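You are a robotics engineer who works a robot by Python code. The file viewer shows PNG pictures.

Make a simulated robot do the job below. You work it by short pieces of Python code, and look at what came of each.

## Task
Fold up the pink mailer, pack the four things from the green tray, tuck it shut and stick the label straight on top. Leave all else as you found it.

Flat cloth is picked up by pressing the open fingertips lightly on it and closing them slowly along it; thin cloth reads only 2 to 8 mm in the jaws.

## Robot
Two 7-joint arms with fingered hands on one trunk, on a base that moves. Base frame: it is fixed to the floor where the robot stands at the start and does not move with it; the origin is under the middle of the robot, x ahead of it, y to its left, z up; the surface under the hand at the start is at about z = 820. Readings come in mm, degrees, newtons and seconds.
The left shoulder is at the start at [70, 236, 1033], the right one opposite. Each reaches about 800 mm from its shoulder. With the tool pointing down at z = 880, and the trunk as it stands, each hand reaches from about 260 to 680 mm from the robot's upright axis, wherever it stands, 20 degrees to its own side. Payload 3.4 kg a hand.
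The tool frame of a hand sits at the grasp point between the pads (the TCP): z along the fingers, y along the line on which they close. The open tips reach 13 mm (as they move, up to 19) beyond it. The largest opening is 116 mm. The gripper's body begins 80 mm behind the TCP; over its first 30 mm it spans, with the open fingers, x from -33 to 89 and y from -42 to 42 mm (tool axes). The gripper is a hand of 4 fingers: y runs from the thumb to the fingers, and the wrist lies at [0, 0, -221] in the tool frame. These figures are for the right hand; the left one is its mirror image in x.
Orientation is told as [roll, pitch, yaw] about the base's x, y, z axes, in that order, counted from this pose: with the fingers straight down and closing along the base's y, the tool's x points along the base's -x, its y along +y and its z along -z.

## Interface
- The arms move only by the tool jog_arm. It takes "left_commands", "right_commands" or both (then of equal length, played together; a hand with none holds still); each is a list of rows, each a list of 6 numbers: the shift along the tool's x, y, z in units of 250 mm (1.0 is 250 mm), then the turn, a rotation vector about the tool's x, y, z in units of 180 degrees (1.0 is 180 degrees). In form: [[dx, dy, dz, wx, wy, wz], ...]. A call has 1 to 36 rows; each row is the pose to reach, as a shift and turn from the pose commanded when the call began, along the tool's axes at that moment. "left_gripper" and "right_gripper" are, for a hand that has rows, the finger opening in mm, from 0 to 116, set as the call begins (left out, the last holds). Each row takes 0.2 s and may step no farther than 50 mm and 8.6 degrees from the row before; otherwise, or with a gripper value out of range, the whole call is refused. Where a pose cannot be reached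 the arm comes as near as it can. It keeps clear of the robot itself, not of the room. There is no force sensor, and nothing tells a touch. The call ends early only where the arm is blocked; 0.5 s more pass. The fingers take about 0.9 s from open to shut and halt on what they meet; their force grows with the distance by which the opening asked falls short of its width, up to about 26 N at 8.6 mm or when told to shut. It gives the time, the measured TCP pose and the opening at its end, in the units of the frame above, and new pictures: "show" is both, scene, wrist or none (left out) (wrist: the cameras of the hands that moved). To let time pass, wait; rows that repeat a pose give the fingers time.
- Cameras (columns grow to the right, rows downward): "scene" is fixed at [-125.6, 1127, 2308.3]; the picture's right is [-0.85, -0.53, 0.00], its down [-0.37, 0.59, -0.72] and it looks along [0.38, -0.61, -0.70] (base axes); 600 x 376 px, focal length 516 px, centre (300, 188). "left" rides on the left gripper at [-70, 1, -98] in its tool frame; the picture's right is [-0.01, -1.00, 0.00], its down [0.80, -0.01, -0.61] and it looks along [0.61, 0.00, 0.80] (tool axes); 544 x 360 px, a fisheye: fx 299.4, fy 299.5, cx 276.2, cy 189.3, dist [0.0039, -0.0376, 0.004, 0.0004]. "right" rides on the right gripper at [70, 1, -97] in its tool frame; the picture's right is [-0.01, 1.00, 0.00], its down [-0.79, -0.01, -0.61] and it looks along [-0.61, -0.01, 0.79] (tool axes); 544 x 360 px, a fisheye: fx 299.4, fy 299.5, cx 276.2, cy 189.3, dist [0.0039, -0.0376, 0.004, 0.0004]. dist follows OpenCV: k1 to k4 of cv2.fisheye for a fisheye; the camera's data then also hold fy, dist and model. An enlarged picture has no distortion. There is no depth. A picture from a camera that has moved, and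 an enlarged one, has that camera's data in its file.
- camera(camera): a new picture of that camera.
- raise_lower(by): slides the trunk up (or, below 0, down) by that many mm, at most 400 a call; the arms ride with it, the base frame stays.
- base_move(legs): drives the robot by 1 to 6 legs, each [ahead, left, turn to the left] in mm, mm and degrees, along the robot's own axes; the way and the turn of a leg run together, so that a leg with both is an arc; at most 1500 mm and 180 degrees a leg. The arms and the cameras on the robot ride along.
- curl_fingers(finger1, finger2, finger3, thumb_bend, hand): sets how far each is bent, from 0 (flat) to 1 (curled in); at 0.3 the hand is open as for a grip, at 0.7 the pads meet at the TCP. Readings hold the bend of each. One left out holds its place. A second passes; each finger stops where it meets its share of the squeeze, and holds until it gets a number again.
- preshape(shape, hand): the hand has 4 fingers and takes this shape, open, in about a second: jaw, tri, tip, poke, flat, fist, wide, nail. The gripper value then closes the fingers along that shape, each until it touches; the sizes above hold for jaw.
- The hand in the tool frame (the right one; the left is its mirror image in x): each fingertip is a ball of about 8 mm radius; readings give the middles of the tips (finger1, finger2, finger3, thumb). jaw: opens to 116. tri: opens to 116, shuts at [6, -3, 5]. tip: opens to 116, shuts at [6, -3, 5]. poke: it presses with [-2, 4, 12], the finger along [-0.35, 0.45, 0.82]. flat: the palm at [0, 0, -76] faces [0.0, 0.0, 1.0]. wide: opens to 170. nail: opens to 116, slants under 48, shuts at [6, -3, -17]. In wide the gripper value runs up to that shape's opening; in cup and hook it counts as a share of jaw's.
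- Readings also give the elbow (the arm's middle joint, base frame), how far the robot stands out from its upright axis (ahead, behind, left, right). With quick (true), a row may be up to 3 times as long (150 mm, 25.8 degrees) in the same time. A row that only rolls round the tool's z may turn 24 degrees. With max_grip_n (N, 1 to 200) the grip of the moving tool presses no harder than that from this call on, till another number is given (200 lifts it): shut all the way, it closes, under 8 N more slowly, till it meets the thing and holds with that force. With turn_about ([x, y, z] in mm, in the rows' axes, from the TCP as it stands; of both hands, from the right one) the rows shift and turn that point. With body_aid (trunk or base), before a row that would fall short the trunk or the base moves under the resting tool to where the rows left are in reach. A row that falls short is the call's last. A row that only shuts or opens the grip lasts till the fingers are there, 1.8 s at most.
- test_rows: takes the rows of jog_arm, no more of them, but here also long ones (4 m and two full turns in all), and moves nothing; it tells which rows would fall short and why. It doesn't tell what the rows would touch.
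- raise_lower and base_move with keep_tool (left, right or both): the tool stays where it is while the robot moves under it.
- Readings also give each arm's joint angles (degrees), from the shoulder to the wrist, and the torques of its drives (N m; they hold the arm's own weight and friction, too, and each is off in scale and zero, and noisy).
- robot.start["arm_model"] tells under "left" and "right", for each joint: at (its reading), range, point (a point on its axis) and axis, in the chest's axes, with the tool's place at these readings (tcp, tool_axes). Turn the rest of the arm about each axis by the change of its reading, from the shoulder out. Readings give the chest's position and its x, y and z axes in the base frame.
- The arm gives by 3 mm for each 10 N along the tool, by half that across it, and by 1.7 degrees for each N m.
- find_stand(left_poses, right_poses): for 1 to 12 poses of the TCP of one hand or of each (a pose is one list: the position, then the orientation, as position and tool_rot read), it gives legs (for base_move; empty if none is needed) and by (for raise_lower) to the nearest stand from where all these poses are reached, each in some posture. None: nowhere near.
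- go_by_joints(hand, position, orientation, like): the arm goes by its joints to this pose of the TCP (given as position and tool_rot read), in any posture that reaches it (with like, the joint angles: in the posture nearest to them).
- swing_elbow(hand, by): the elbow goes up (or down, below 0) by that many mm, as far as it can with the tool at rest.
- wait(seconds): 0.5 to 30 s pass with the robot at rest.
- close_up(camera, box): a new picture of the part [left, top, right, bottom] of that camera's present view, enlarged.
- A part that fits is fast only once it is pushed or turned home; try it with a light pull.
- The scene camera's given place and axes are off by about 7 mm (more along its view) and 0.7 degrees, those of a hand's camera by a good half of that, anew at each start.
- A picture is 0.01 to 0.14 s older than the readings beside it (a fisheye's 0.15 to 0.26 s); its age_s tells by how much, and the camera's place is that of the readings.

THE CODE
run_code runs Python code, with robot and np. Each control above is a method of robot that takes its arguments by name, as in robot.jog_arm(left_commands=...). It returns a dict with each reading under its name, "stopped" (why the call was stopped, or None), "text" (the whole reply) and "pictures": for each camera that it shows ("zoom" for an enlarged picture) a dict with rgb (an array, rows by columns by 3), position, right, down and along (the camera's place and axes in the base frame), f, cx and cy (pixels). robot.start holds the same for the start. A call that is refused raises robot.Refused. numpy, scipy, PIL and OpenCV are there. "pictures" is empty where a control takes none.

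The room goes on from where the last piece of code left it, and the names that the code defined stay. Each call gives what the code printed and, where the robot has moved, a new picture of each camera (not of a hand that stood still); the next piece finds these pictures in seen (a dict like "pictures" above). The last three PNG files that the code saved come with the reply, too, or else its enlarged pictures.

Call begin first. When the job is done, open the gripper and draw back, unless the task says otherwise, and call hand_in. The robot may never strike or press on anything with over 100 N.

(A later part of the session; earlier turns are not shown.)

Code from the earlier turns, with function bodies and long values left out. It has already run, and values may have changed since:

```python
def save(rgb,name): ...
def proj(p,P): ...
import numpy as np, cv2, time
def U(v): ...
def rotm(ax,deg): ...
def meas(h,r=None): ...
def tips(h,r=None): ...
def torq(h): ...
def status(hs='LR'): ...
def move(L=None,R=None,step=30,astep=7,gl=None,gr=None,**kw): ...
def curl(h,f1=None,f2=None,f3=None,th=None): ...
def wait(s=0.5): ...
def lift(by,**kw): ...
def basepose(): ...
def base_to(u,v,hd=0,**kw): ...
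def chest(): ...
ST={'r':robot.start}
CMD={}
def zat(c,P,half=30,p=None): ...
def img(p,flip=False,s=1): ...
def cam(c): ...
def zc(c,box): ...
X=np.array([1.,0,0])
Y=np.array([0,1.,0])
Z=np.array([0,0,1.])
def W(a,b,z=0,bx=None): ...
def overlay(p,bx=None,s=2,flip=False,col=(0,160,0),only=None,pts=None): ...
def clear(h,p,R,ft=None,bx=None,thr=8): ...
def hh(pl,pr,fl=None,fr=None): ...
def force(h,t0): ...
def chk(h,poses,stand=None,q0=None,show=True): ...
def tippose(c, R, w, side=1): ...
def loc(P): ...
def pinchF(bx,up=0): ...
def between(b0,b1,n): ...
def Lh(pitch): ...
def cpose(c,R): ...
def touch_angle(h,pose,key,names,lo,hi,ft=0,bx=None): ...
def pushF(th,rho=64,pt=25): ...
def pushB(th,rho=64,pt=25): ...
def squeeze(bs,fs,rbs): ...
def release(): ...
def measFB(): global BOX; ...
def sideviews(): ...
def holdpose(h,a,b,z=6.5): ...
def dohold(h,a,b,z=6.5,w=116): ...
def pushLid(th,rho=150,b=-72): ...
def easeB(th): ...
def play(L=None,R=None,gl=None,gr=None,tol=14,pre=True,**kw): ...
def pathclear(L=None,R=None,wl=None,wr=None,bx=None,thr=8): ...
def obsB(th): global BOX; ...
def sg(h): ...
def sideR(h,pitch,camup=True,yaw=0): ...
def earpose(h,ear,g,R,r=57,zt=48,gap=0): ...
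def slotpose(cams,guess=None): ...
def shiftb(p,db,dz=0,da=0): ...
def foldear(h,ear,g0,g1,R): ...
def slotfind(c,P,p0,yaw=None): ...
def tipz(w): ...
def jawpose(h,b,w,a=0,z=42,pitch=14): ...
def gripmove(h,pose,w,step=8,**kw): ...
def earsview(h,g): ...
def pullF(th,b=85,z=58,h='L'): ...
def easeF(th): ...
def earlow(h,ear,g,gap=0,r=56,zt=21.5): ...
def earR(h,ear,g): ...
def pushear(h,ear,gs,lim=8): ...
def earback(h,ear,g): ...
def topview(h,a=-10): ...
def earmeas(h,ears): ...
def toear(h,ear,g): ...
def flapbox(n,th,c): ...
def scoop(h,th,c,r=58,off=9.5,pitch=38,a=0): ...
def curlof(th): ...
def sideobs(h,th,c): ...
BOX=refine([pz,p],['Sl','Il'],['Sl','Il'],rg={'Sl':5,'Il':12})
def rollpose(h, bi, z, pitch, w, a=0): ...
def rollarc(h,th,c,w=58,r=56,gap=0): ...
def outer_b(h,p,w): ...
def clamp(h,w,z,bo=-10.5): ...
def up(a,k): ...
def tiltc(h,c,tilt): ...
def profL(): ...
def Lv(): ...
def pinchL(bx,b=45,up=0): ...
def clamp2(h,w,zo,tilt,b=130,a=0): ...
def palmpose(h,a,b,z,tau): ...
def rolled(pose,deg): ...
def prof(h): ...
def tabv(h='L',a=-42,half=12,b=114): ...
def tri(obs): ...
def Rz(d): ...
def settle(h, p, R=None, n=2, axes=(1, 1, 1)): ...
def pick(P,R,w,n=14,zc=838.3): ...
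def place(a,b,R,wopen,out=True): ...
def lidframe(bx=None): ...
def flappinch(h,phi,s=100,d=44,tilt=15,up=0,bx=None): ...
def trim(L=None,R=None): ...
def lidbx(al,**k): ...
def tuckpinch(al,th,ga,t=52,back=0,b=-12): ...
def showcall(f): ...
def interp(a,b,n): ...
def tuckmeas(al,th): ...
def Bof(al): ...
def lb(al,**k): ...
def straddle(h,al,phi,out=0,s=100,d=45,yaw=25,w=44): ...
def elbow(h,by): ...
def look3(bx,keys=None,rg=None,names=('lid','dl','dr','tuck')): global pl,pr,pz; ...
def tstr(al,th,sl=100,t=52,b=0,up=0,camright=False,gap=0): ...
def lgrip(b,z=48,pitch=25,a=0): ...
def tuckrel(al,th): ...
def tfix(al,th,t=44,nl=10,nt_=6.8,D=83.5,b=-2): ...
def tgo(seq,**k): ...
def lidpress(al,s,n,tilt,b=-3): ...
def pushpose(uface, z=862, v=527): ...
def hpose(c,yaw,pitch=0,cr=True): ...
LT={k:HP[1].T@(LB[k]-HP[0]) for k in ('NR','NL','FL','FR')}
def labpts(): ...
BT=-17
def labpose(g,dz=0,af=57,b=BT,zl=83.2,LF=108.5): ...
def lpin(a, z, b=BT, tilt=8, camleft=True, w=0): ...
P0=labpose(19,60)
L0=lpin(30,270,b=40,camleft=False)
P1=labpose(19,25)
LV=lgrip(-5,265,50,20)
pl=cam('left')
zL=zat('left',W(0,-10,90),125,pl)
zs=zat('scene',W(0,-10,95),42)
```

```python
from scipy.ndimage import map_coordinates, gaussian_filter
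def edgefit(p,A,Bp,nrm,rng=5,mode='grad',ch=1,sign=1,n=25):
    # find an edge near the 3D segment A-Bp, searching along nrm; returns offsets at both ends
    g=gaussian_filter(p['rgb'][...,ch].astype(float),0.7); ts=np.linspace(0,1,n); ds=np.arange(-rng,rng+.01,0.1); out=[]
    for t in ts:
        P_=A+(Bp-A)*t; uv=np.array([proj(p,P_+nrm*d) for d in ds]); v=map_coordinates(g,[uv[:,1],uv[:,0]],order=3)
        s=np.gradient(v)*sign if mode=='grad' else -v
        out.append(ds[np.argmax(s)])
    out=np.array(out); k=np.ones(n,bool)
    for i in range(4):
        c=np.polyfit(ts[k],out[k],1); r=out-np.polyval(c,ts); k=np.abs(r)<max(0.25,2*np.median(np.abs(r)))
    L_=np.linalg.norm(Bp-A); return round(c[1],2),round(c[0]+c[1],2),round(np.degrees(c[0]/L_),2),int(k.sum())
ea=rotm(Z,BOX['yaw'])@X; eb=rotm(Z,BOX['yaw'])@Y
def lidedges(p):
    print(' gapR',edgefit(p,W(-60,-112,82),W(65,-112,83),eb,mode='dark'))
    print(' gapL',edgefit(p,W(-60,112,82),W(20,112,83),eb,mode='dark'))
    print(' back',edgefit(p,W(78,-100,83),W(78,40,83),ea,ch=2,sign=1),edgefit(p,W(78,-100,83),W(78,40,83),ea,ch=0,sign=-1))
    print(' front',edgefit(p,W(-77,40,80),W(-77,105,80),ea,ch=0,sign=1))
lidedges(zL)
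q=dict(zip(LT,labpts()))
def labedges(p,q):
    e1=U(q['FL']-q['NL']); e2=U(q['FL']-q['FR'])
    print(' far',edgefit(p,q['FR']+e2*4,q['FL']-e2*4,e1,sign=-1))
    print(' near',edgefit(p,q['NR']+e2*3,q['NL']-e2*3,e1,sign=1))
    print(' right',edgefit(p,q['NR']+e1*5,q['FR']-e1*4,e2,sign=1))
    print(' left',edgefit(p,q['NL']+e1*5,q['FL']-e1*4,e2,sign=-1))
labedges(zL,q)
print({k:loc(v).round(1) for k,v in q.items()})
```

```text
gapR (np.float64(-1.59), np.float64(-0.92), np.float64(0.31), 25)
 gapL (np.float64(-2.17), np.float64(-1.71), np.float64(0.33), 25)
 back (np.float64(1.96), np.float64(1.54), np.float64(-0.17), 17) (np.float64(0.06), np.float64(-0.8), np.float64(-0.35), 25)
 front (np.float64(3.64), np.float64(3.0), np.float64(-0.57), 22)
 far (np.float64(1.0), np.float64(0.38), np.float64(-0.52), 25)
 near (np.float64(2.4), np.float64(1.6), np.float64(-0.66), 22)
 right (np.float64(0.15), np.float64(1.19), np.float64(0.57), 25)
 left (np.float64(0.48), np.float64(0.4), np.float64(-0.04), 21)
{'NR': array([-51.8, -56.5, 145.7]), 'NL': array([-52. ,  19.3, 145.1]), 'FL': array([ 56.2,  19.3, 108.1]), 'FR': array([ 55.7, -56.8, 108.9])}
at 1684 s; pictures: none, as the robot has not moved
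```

```python
Lh=lpin(53.5,150,b=-18,camleft=False,w=30)
mid=(W(60,0,260),interp(CMD['L'],Lh,2)[0][1])
print([hh(P_,CMD['R'],30,0) for P_ in (mid,Lh)])
move(L=[mid,Lh],gl=30,step=20); trim(L=Lh); print(settle('L',Lh[0],Lh[1]))
def fare(): 
    q=labpts(); return loc((q[2]+q[3])/2).round(1),loc(q[2]).round(1)[2],loc(q[3]).round(1)[2]
print(fare())
e=np.array([57.5,-18.3,87])-fare()[0]
move(R=(CMD['R'][0]+ea*e[0]+eb*e[1]+Z*e[2],CMD['R'][1]),step=4); wait(0.6); print(fare())
status()
pr=cam('right'); zR=zc('right',[200,10,400,142]); pl=cam('left')
save(img(zR,s=2),'a.png'); save(overlay(pl,only=['lid'],pts=labpts()),'b.png')
```

```text
[(99, 'dist2', 'dist2'), (54, 'dist3', 'tip3')]
trim [('L', array([-0.3,  1.1, -1.7]))]
[-1.52339949  1.09822307  0.44767833]
(array([ 55.8, -19.1, 108.5]), np.float64(108.1), np.float64(108.9))
(array([ 57.2, -17.4,  88.9]), np.float64(88.5), np.float64(89.3))
L p [575.9 510.6 978.6] err [-1.1 -0.3 -0.8] aerr 0.3 z [ 0.14 -0.   -0.99] y [ 0.99 -0.    0.14] w 29.6 q [ 81.   0. -73.  51.  66. -92.  48.]
R p [456.5 511.4 944.2] err [-3.4 -0.8  1.5] aerr 0.2 z [ 0.94 -0.01 -0.33] y [-0.33  0.   -0.94] w 0.2 q [  76.   14. -116.  115.   -1. -101.  -65.]
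at 1693 s; pictures: scene, right, left, a.png, b.png
```

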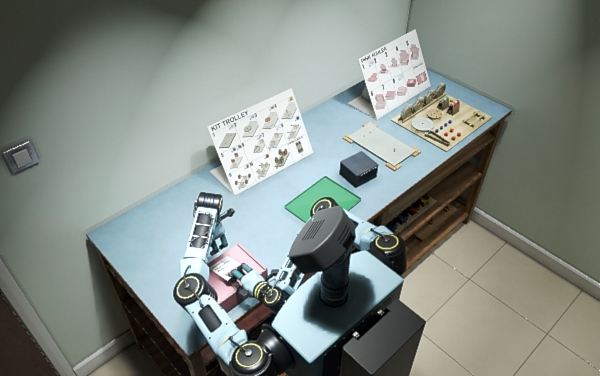

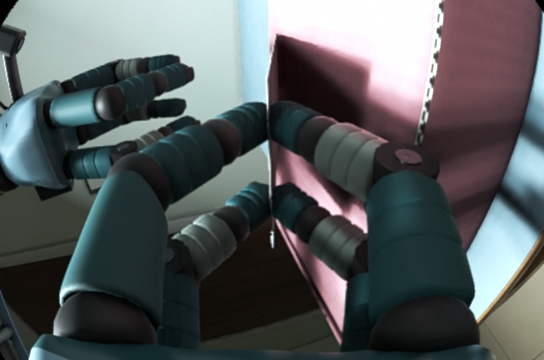

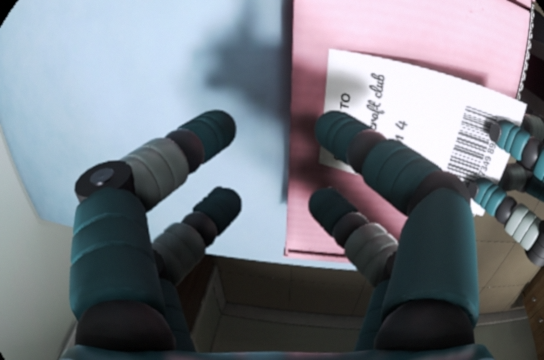

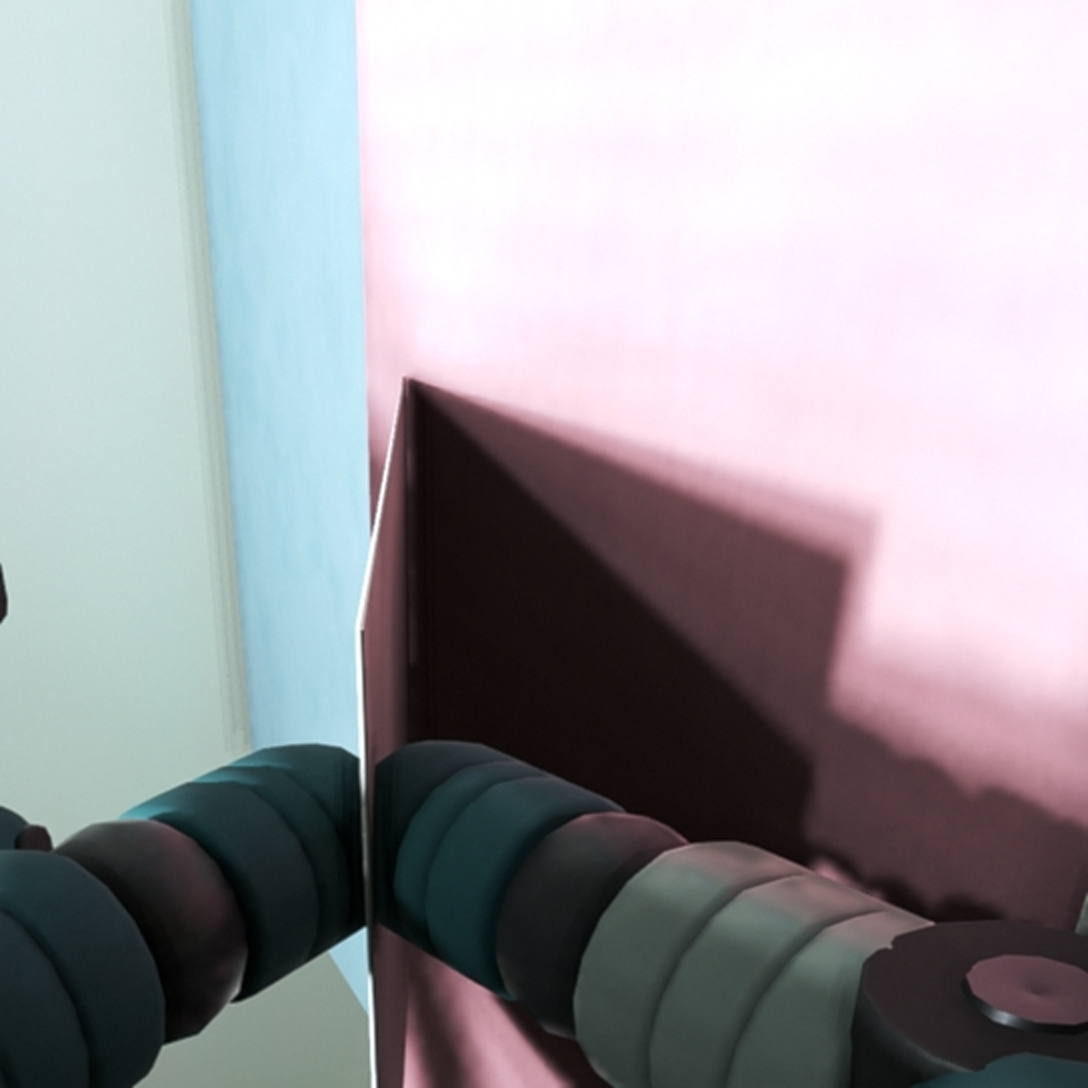

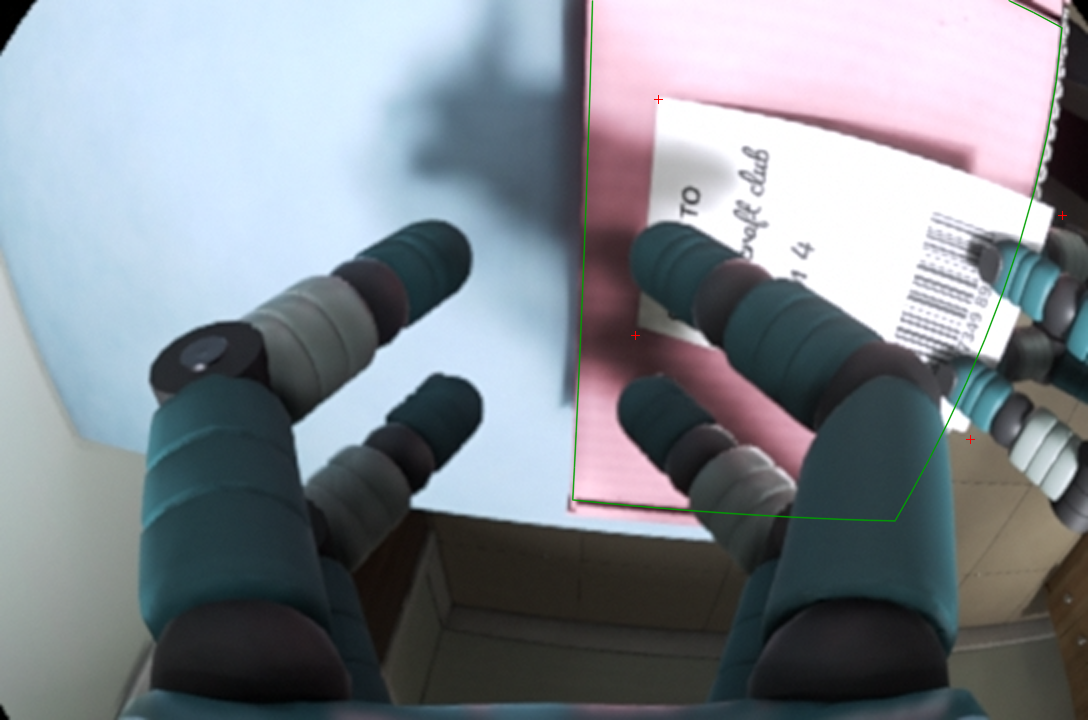

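```python
move(R=(CMD['R'][0]-Z*2.5,CMD['R'][1]),step=1.5); wait(0.6); print(fare())
def ltip(): 
    T_=np.array(tips('L')); k=np.argsort(T_@ea)[:2]; return np.array([loc(t) for t in T_[k]]).round(1)
print(ltip().tolist())
e=np.array([53.5,-18,103])-ltip().mean(0)
move(L=(CMD['L'][0]+ea*e[0]+eb*e[1]+Z*e[2],CMD['L'][1]),step=6); wait(0.6); print(ltip().tolist(),fare())
pr=cam('right'); zR=zc('right',[200,10,400,142]); pl=cam('left')
save(img(zR,s=2),'a.png'); save(overlay(pl,only=['lid'],pts=labpts()),'b.png')
```

```text
(array([ 57.8, -17.3,  84.6]), np.float64(84.2), np.float64(84.9))
[[52.3, 1.3, 150.0], [52.4, -36.2, 150.8]]
[[55.9, 1.8, 102.7], [56.0, -35.7, 103.5]] (array([ 57.9, -17.2,  84.7]), np.float64(84.3), np.float64(85.0))
at 1696 s; pictures: scene, right, left, a.png, b.png
```

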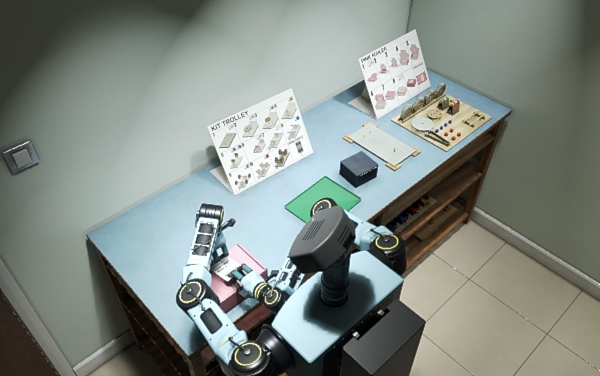

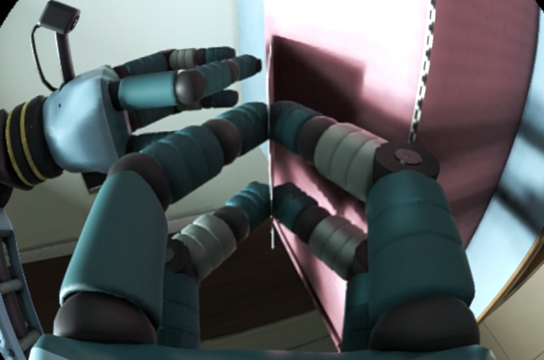

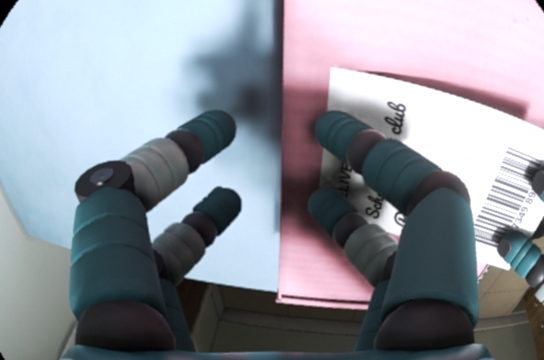

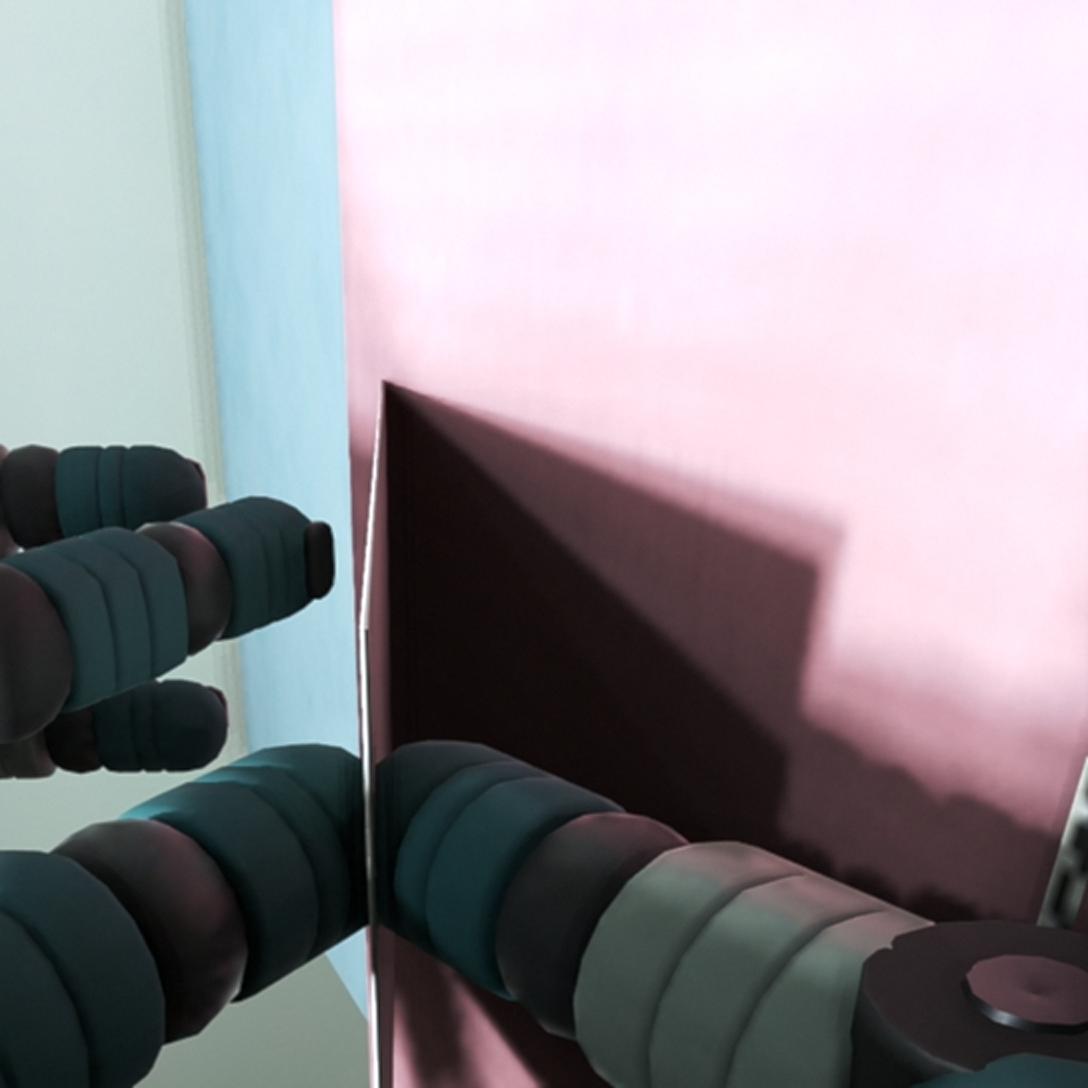

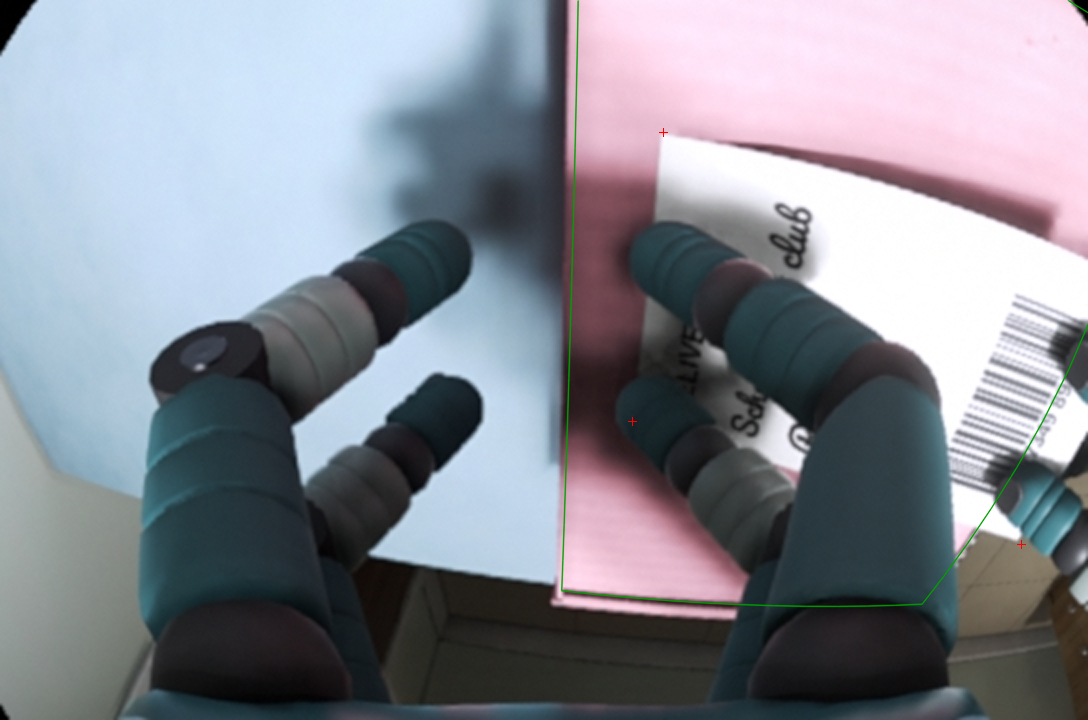

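```python
move(L=(CMD['L'][0]-ea*4.5,CMD['L'][1]),step=3); wait(0.6); print(ltip().tolist())
tL=torq('L')
for i in range(4):
    move(L=(CMD['L'][0]-Z*2,CMD['L'][1]),step=2); wait(0.6); print(ltip().tolist(),force('L',tL).round(1),(meas('L')[0]-CMD['L'][0]).round(1))
    if ltip()[:,2].mean()<96.3: break
zR=zc('right',[200,10,400,142]); pl=cam('left')
save(img(zR,s=2),'a.png'); save(overlay(pl,only=['lid'],pts=labpts()),'b.png')
```

```text
[[50.1, 1.7, 101.8], [50.2, -35.8, 102.6]]
[[49.6, 2.5, 99.6], [49.7, -35.0, 100.4]] [-0.   1.   0.1] [-0.5  1.5 -1.7]
[[50.4, 2.3, 98.1], [50.5, -35.2, 98.9]] [-0.1  0.8  0.3] [ 0.3  1.3 -1.2]
[[49.5, 2.1, 96.1], [49.6, -35.4, 96.9]] [-0.1  0.6  0.1] [-0.6  1.1 -1.2]
[[49.3, -34.4, 96.5], [50.6, 3.8, 95.6]] [-0.5  1.6 -3.6] [-0.2  2.1 -0.6]
at 1702 s; pictures: scene, left, a.png, b.png
```

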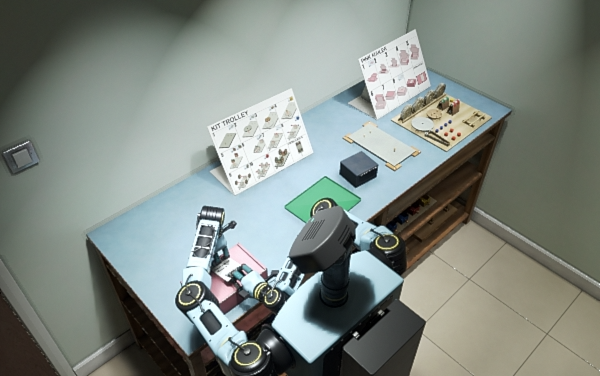

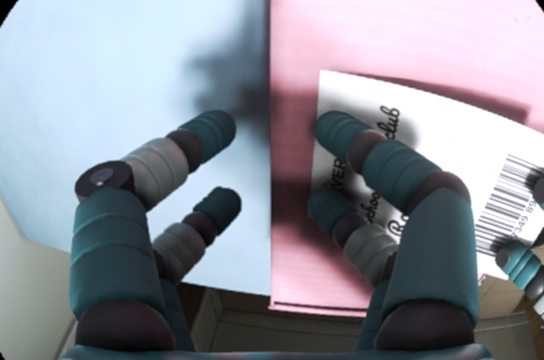

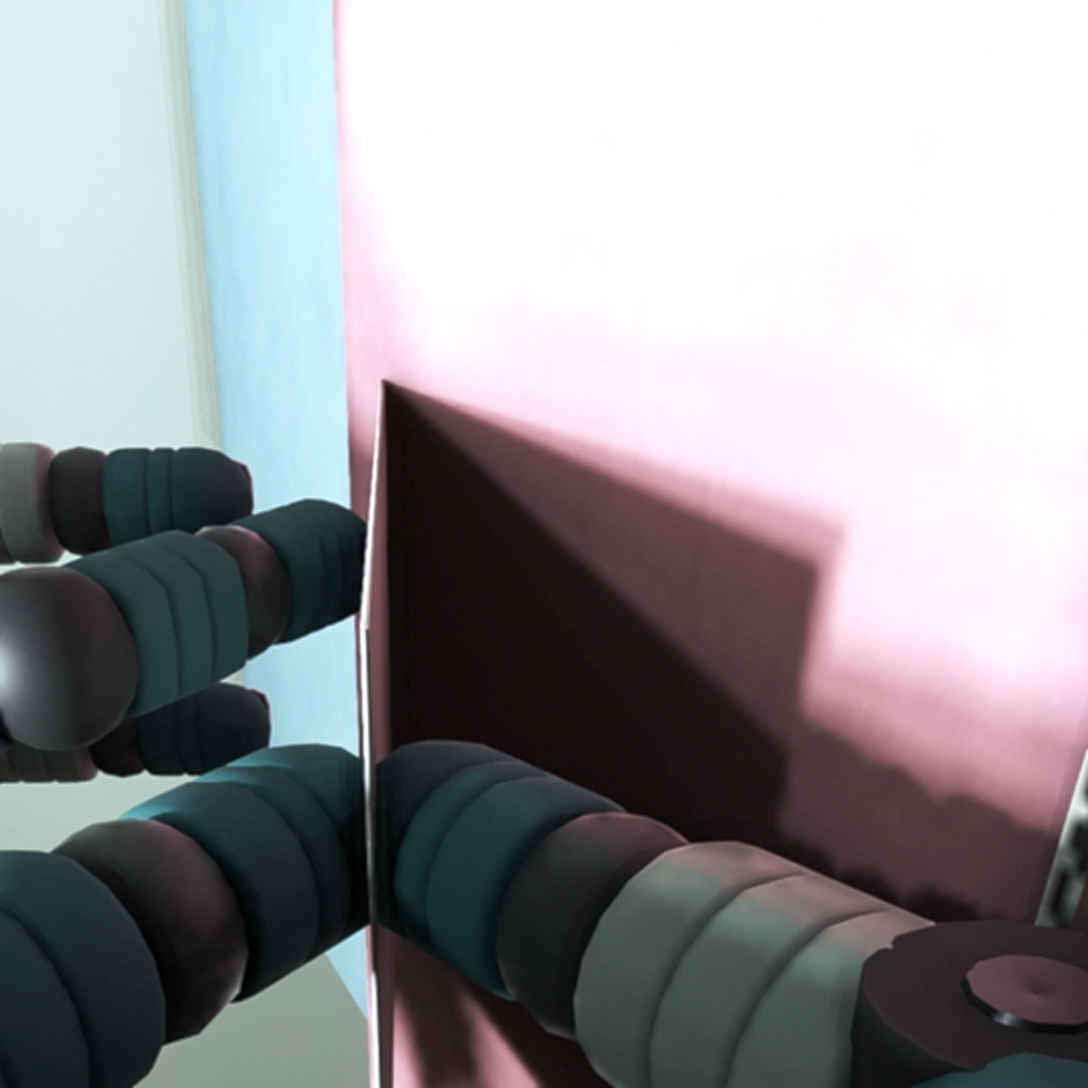

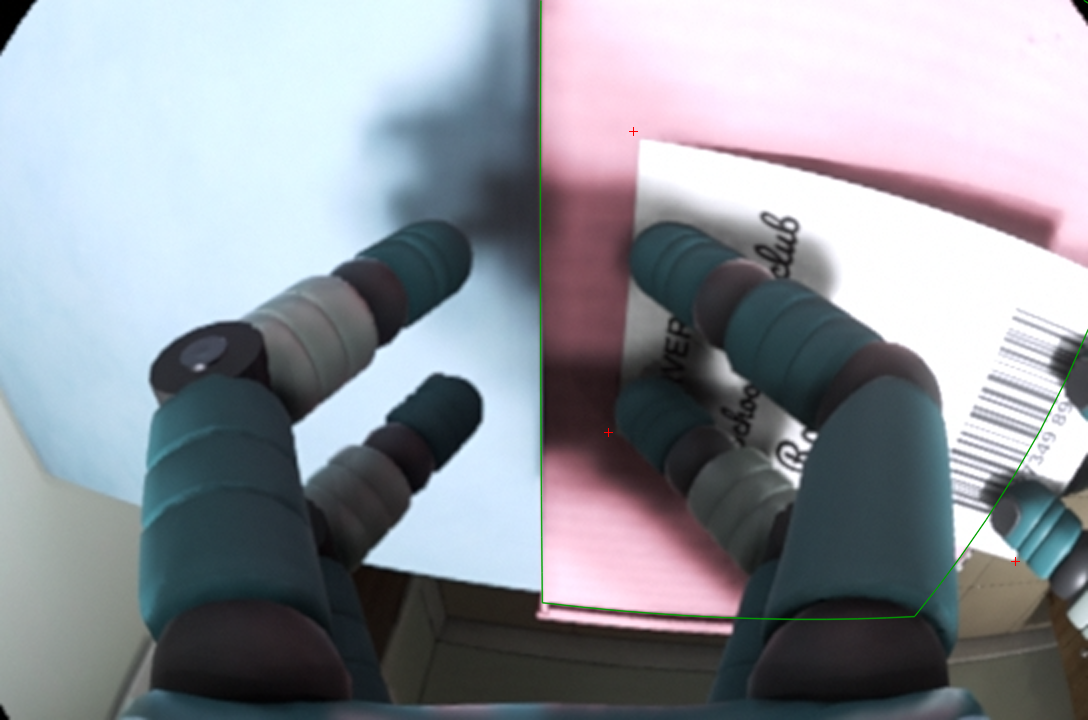

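```python
print(ST['r']['right_bend'])
curl('R',f3=0.5,th=0.5)
print(ST['r']['right_bend'],ST['r']['right_fingertips'],force('L',tL).round(1))
ft=np.array(ST['r']['right_fingertips'])[:2].mean(0)
c0=CMD['R'][0]+CMD['R'][1]@ft
def lowpose(g,dz,da=0):
    Rm=hpose([0,0,0],BOX['yaw'],g)[1]; return c0+Z*dz+ea*da-Rm@ft,Rm
offR=meas('R')[0]-CMD['R'][0]
for g,dz,da in [(19,0,0),(25,-3,-1),(31,-7,-2)]:
    P_=lowpose(g,dz,da); print(g,loc(P_[0]+offR+P_[1]@ft).round(1),clear('R',P_[0]+offR,P_[1],0,thr=20),hh(CMD['L'],P_,30,40))
chk('R',[lowpose(31,-7,-2),lowpose(31,-7,-40)])
zR=zc('right',[200,10,400,142]); save(img(zR,s=2),'a.png')
```

```text
[0.71, 0.71, 0.71, 0.7]
[0.71, 0.71, 0.58, 0.54] [[19.6, 6.1, 3.9], [-18.9, 5.9, 4.6], [-19.3, -24.5, 4.9], [18.2, -33.8, 5.2]] [-1.   1.1 -5.1]
19 [-42.8 -17.1 112.8] ['F-dist0 8', 'lid-dist1 9', 'tuck-dist1 9'] (33, 'dist2', 'tip2')
25 [-43.8 -17.1 109.8] ['F-dist0 9', 'lid-dist1 11', 'tuck-dist1 11'] (29, 'dist2', 'tip2')
31 [-44.8 -17.1 105.8] ['F-dist0 9', 'lid-dist0 11', 'tuck-dist0 11'] (27, 'dist2', 'tip2')
R [459. 512. 933.] e 0 0 q [ 59.  20. -94. 115.  -1. -95. -86.] mar 20 d 359 wrist/chest [ 286.    0. -156.] elb [ 278.  209. 1065.]
R [421. 512. 933.] e 0 0 q [  36.   19.  -80.  121.  -19.  -98. -103.] mar 17 d 337 wrist/chest [ 248.    0. -156.] elb [212. 215. 990.]
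at 1704 s; pictures: scene, right, a.png
```

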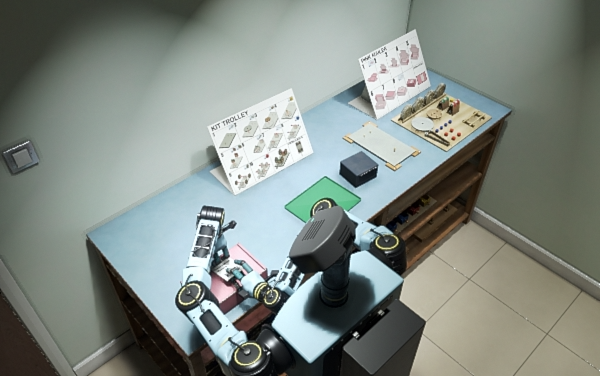

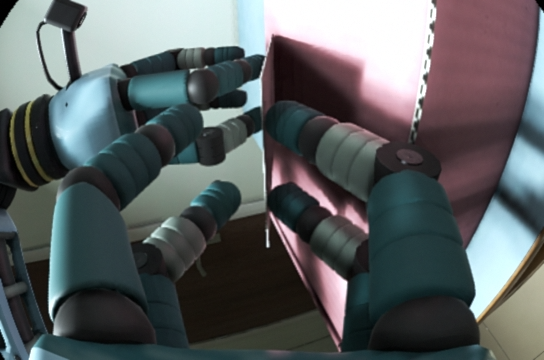

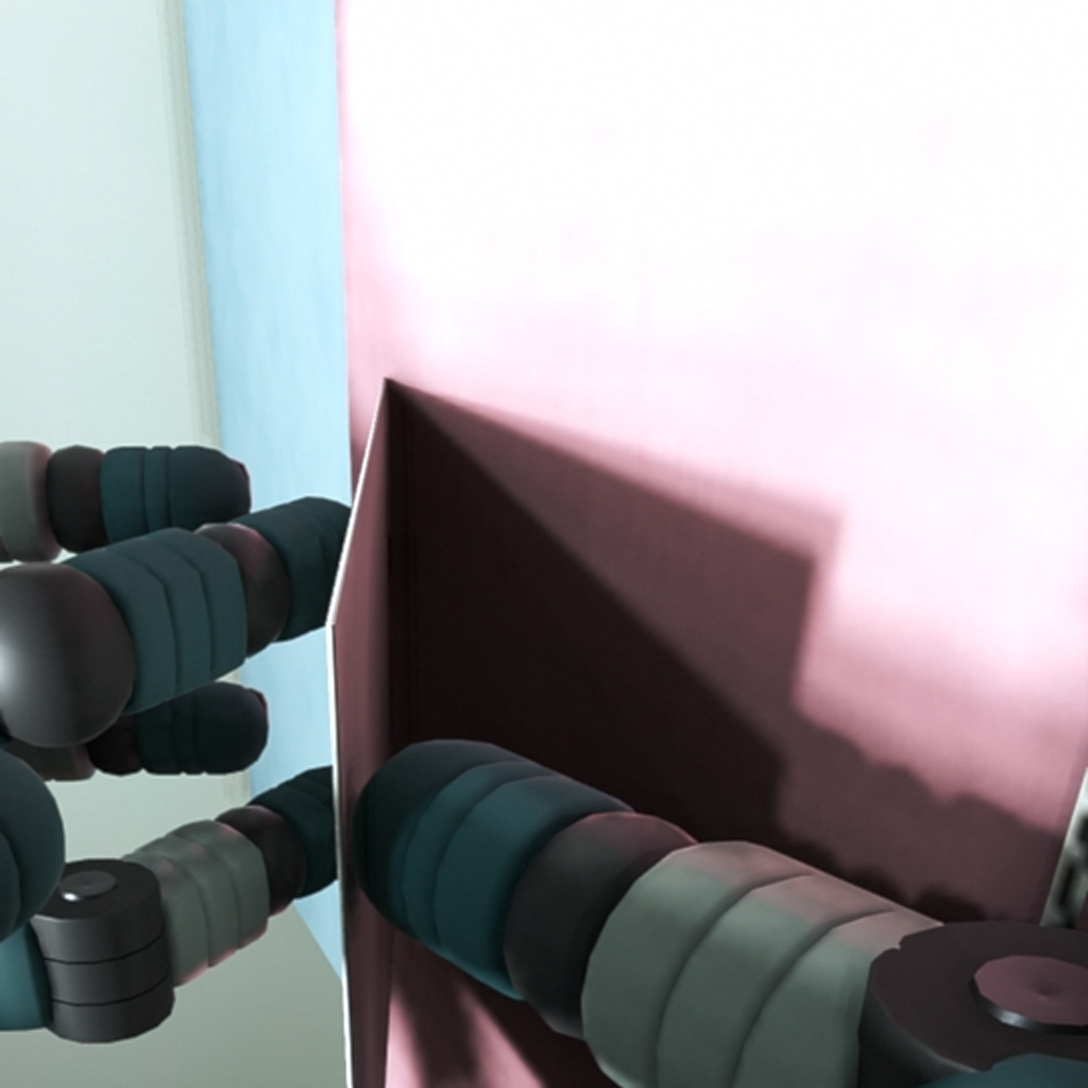

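```python
move(R=[lowpose(25,-4,-1),lowpose(31,-10,-2)],step=2,astep=2); wait(0.5)
print(force('L',tL).round(1),ltip().tolist(),[loc(t).round(1).tolist() for t in tips('R')[:2]])
zR=zc('right',[200,10,400,142]); save(img(zR,s=2),'a.png')
move(R=[lowpose(31,-10,-24)],step=1.2); wait(0.5)
print(force('L',tL).round(1),ltip().tolist(),[loc(t).round(1).tolist() for t in tips('R')[:2]])
zR=zc('right',[200,10,400,142]); save(img(zR,s=2),'b.png')
pl=cam('left'); save(overlay(pl,only=['lid']),'c.png')
```

```text
[ 0.1  0.2 -5.2] [[48.0, 3.5, 95.3], [48.5, -33.8, 96.0]] [[-44.8, -35.7, 102.8], [-43.9, 2.8, 102.6]]
[-0.1  0.5 -0.1] [[48.6, 3.3, 95.0], [49.1, -34.0, 95.6]] [[-66.5, -36.1, 104.1], [-66.6, 2.0, 102.7]]
at 1711 s; pictures: scene, right, a.png, b.png, c.png
```

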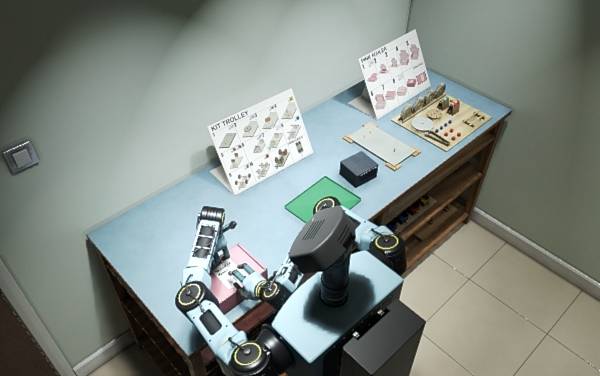

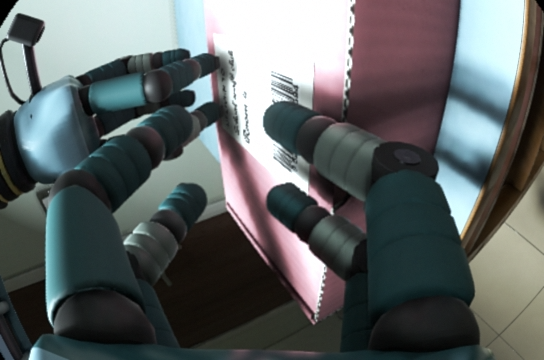

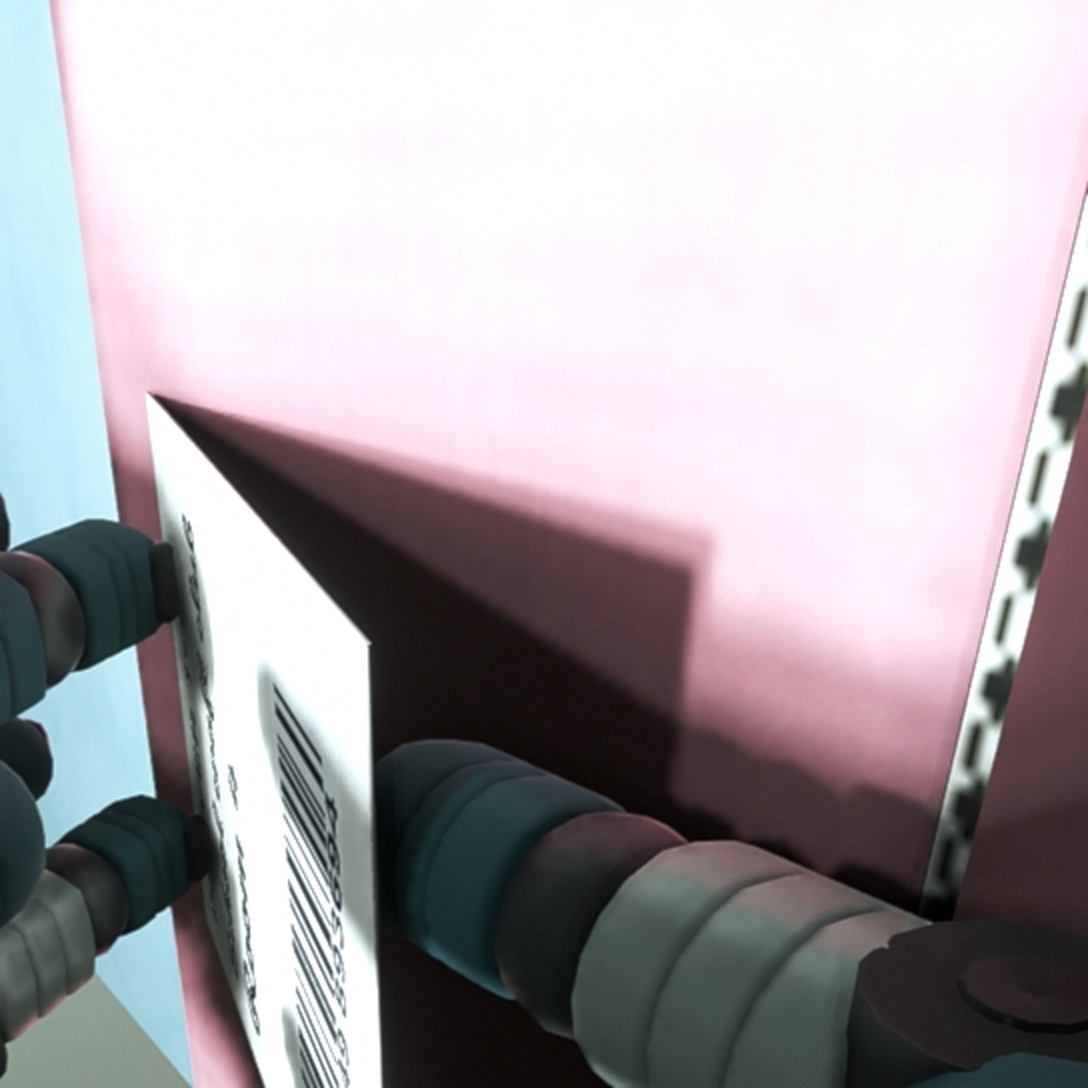

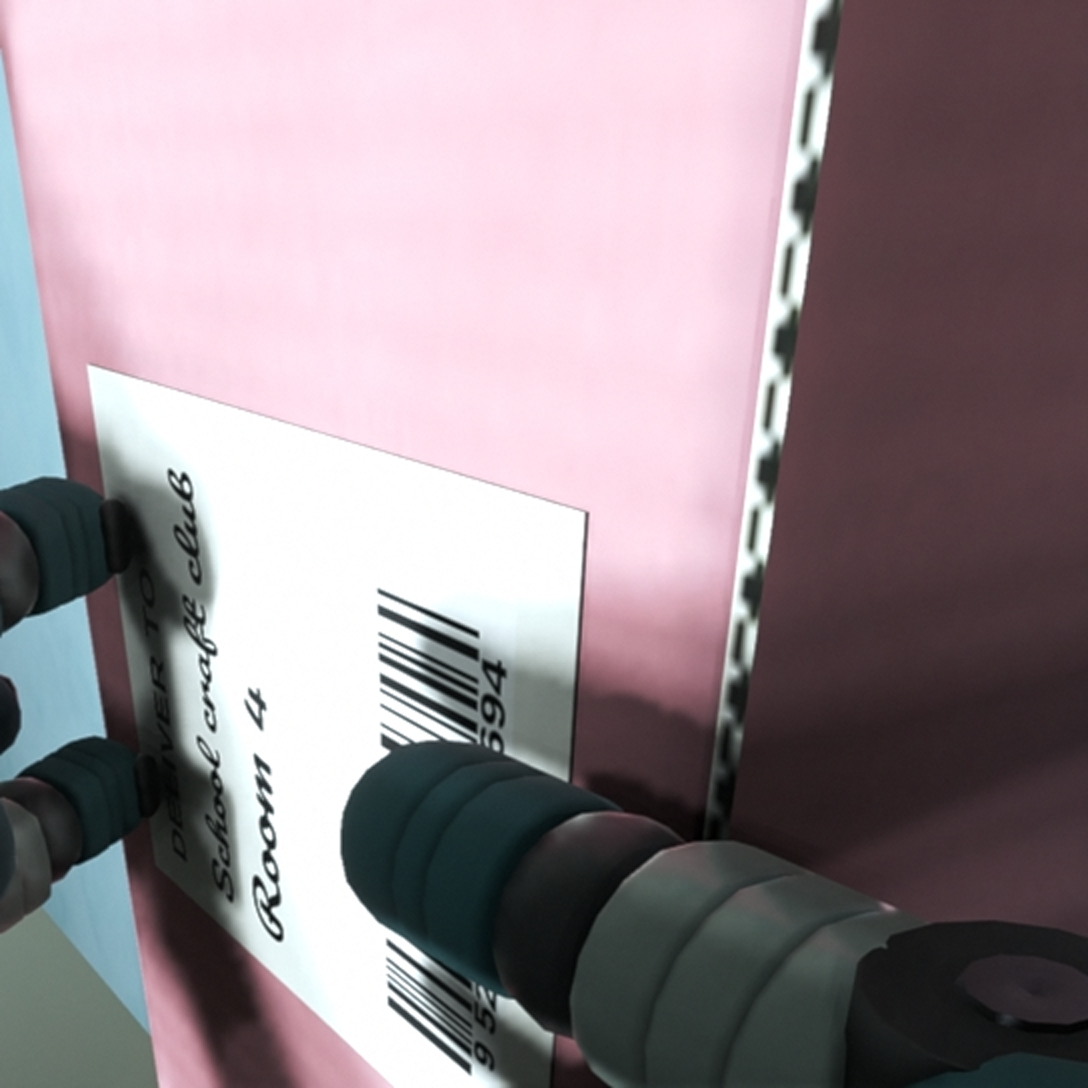

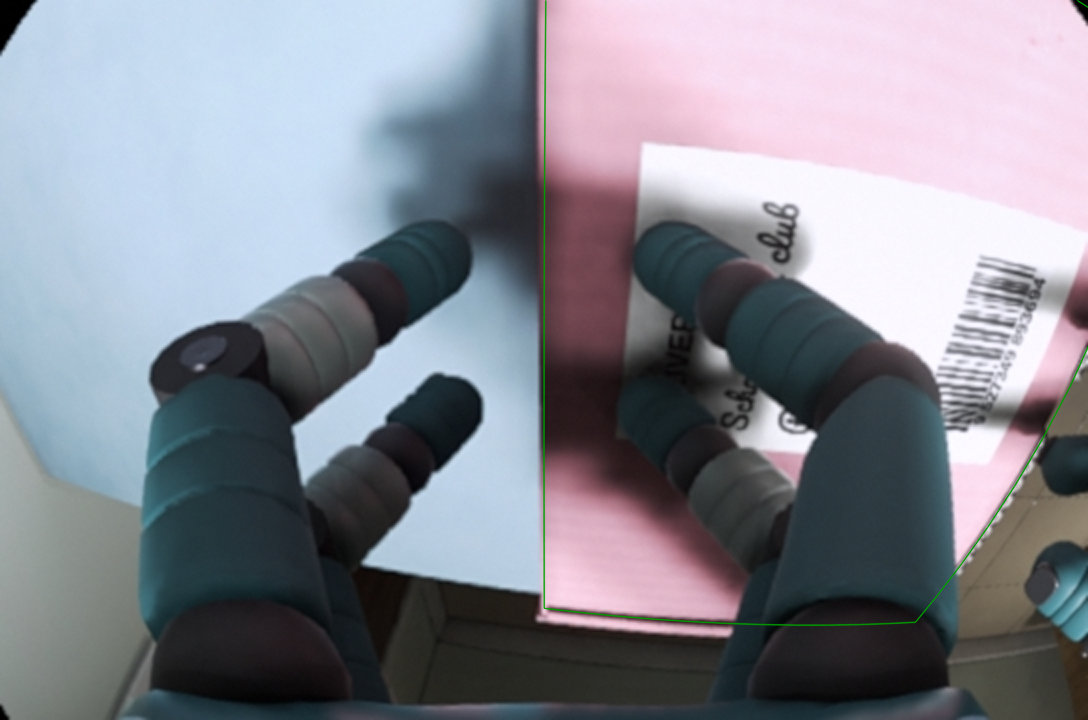

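```python
pR,RR=CMD['R']
move(R=[(pR-X*15+Z*25,RR),(pR-X*5+Z*70-Y*40,RR)],step=10)
pL,RL=CMD['L']
move(L=[(pL+Z*15,RL)],step=4)
move(R=(np.array([470,300,1040.]),hpose([0,0,0],0,60)[1]),L=[(pL+Z*90,RL),lgrip(-5,250,50,0)],gl=116,step=20)
wait(0.8); status()
def topview():
    global zL,pl
    pl=cam('left'); zL=zat('left',W(0,-5,83),115,pl)
    q={'NR':W(-57,-55,82.3),'NL':W(-57,21,82.3),'FL':W(57,21,84),'FR':W(57,-55,84)}
    lidedges(zL); labedges(zL,q)
    save(overlay(zL,only=[],pts=list(q.values())),'a.png')
topview()
```

```text
L p [ 499.8  523.6 1070. ] err [-2.2  0.4  0. ] aerr 0.7 z [ 0.   -0.64 -0.77] y [1. 0. 0.] w 115.9 q [ 66.  28. -50.  89.  91. -85.  53.]
R p [ 467.3  301.6 1040.8] err [-2.7  1.6  0.8] aerr 0.1 z [ 0.5   0.   -0.87] y [-0.87 -0.   -0.5 ] w 27.3 q [  97.   64.  -90.  128.   68.  -79. -115.]
 gapR (np.float64(-1.01), np.float64(-0.28), np.float64(0.34), 25)
 gapL (np.float64(-0.95), np.float64(-0.44), np.float64(0.36), 25)
 back (np.float64(2.54), np.float64(1.36), np.float64(-0.48), 18) (np.float64(1.57), np.float64(0.26), np.float64(-0.53), 21)
 front (np.float64(3.12), np.float64(2.95), np.float64(-0.15), 25)
 far (np.float64(2.22), np.float64(1.81), np.float64(-0.34), 24)
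 near (np.float64(1.81), np.float64(1.65), np.float64(-0.13), 25)
 right (np.float64(0.23), np.float64(0.48), np.float64(0.14), 25)
 left (np.float64(0.44), np.float64(0.9), np.float64(0.25), 25)
at 1719 s; pictures: scene, right, left, a.png
```

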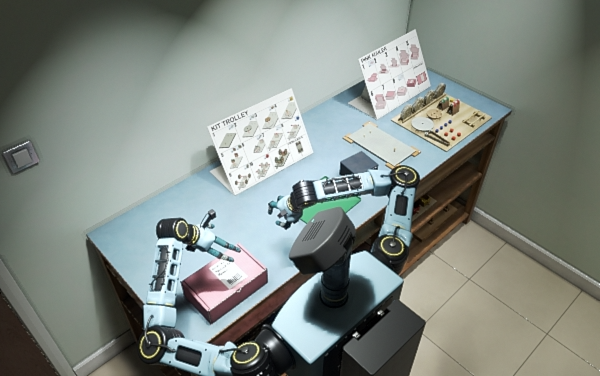

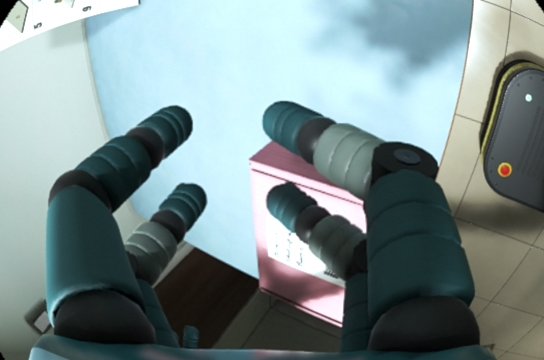

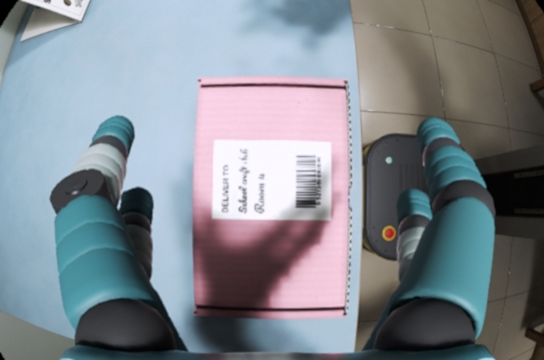

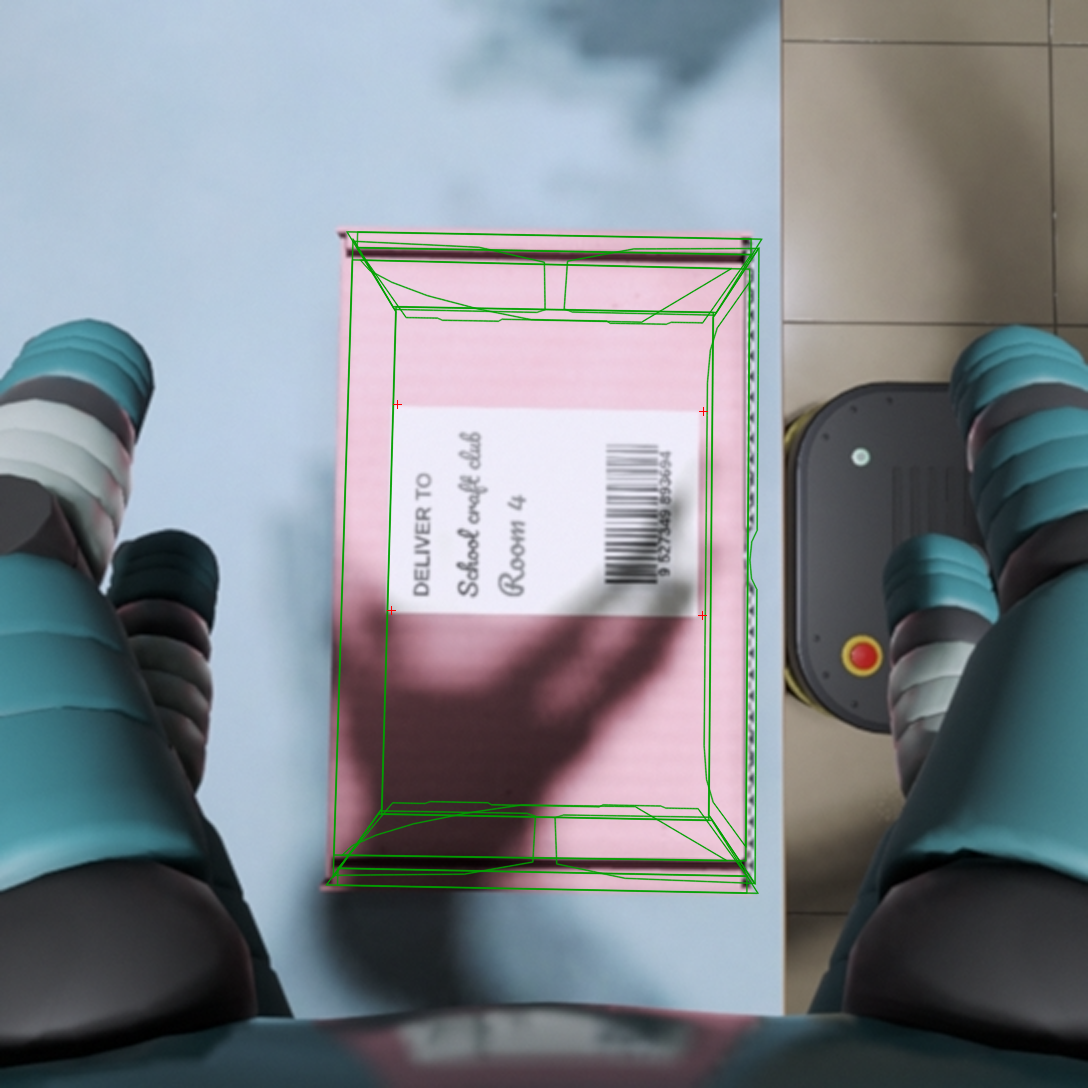

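```python
Rd=lpin(0,100,tilt=0,camleft=False)[1]
def press(a,b=-16.5,F=8,zmin=88):
    move(L=(W(a,b,125),Rd),step=15); wait(0.5); settle('L',W(a,b,125),Rd,n=1)
    move(L=(CMD['L'][0]-Z*20,Rd),step=5); wait(0.5); t0=torq('L'); log=[]
    for i in range(14):
        move(L=(CMD['L'][0]-Z*1.5,Rd),step=1.5); wait(0.5); f=force('L',t0); z=loc(meas('L')[0])[2]; log.append((round(z,1),round(-f[2],1)))
        if -f[2]>F or z<zmin: break
    wait(1.5); print(a,loc(meas('L')[0]).round(1),[(float(z),float(f)) for z,f in log],force('L',t0).round(1))
    move(L=[(CMD['L'][0]+Z*8,Rd),(CMD['L'][0]+Z*30,Rd)],step=5)
move(L=(W(30,-16,190),Rd),gl=0,step=20)
press(36)
press(0)
save(img(zat('scene',W(0,0,85),40),s=2),'b.png')
```

```text
36 [ 37.3 -15.4  96.5] [(104.0, 0.1), (102.5, -0.0), (100.5, 0.1), (98.0, 0.2), (97.7, 4.3), (97.5, 7.4), (96.5, 8.3)] [-1.3 -0.2 -8.5]
0 [ -2.1 -15.   96.5] [(102.5, 0.7), (101.7, 0.6), (98.8, 0.4), (97.3, 0.5), (96.2, 1.3), (96.0, 4.8), (96.5, 8.5)] [-2.7 -1.8 -8.5]
at 1751 s; pictures: scene, left, b.png
```

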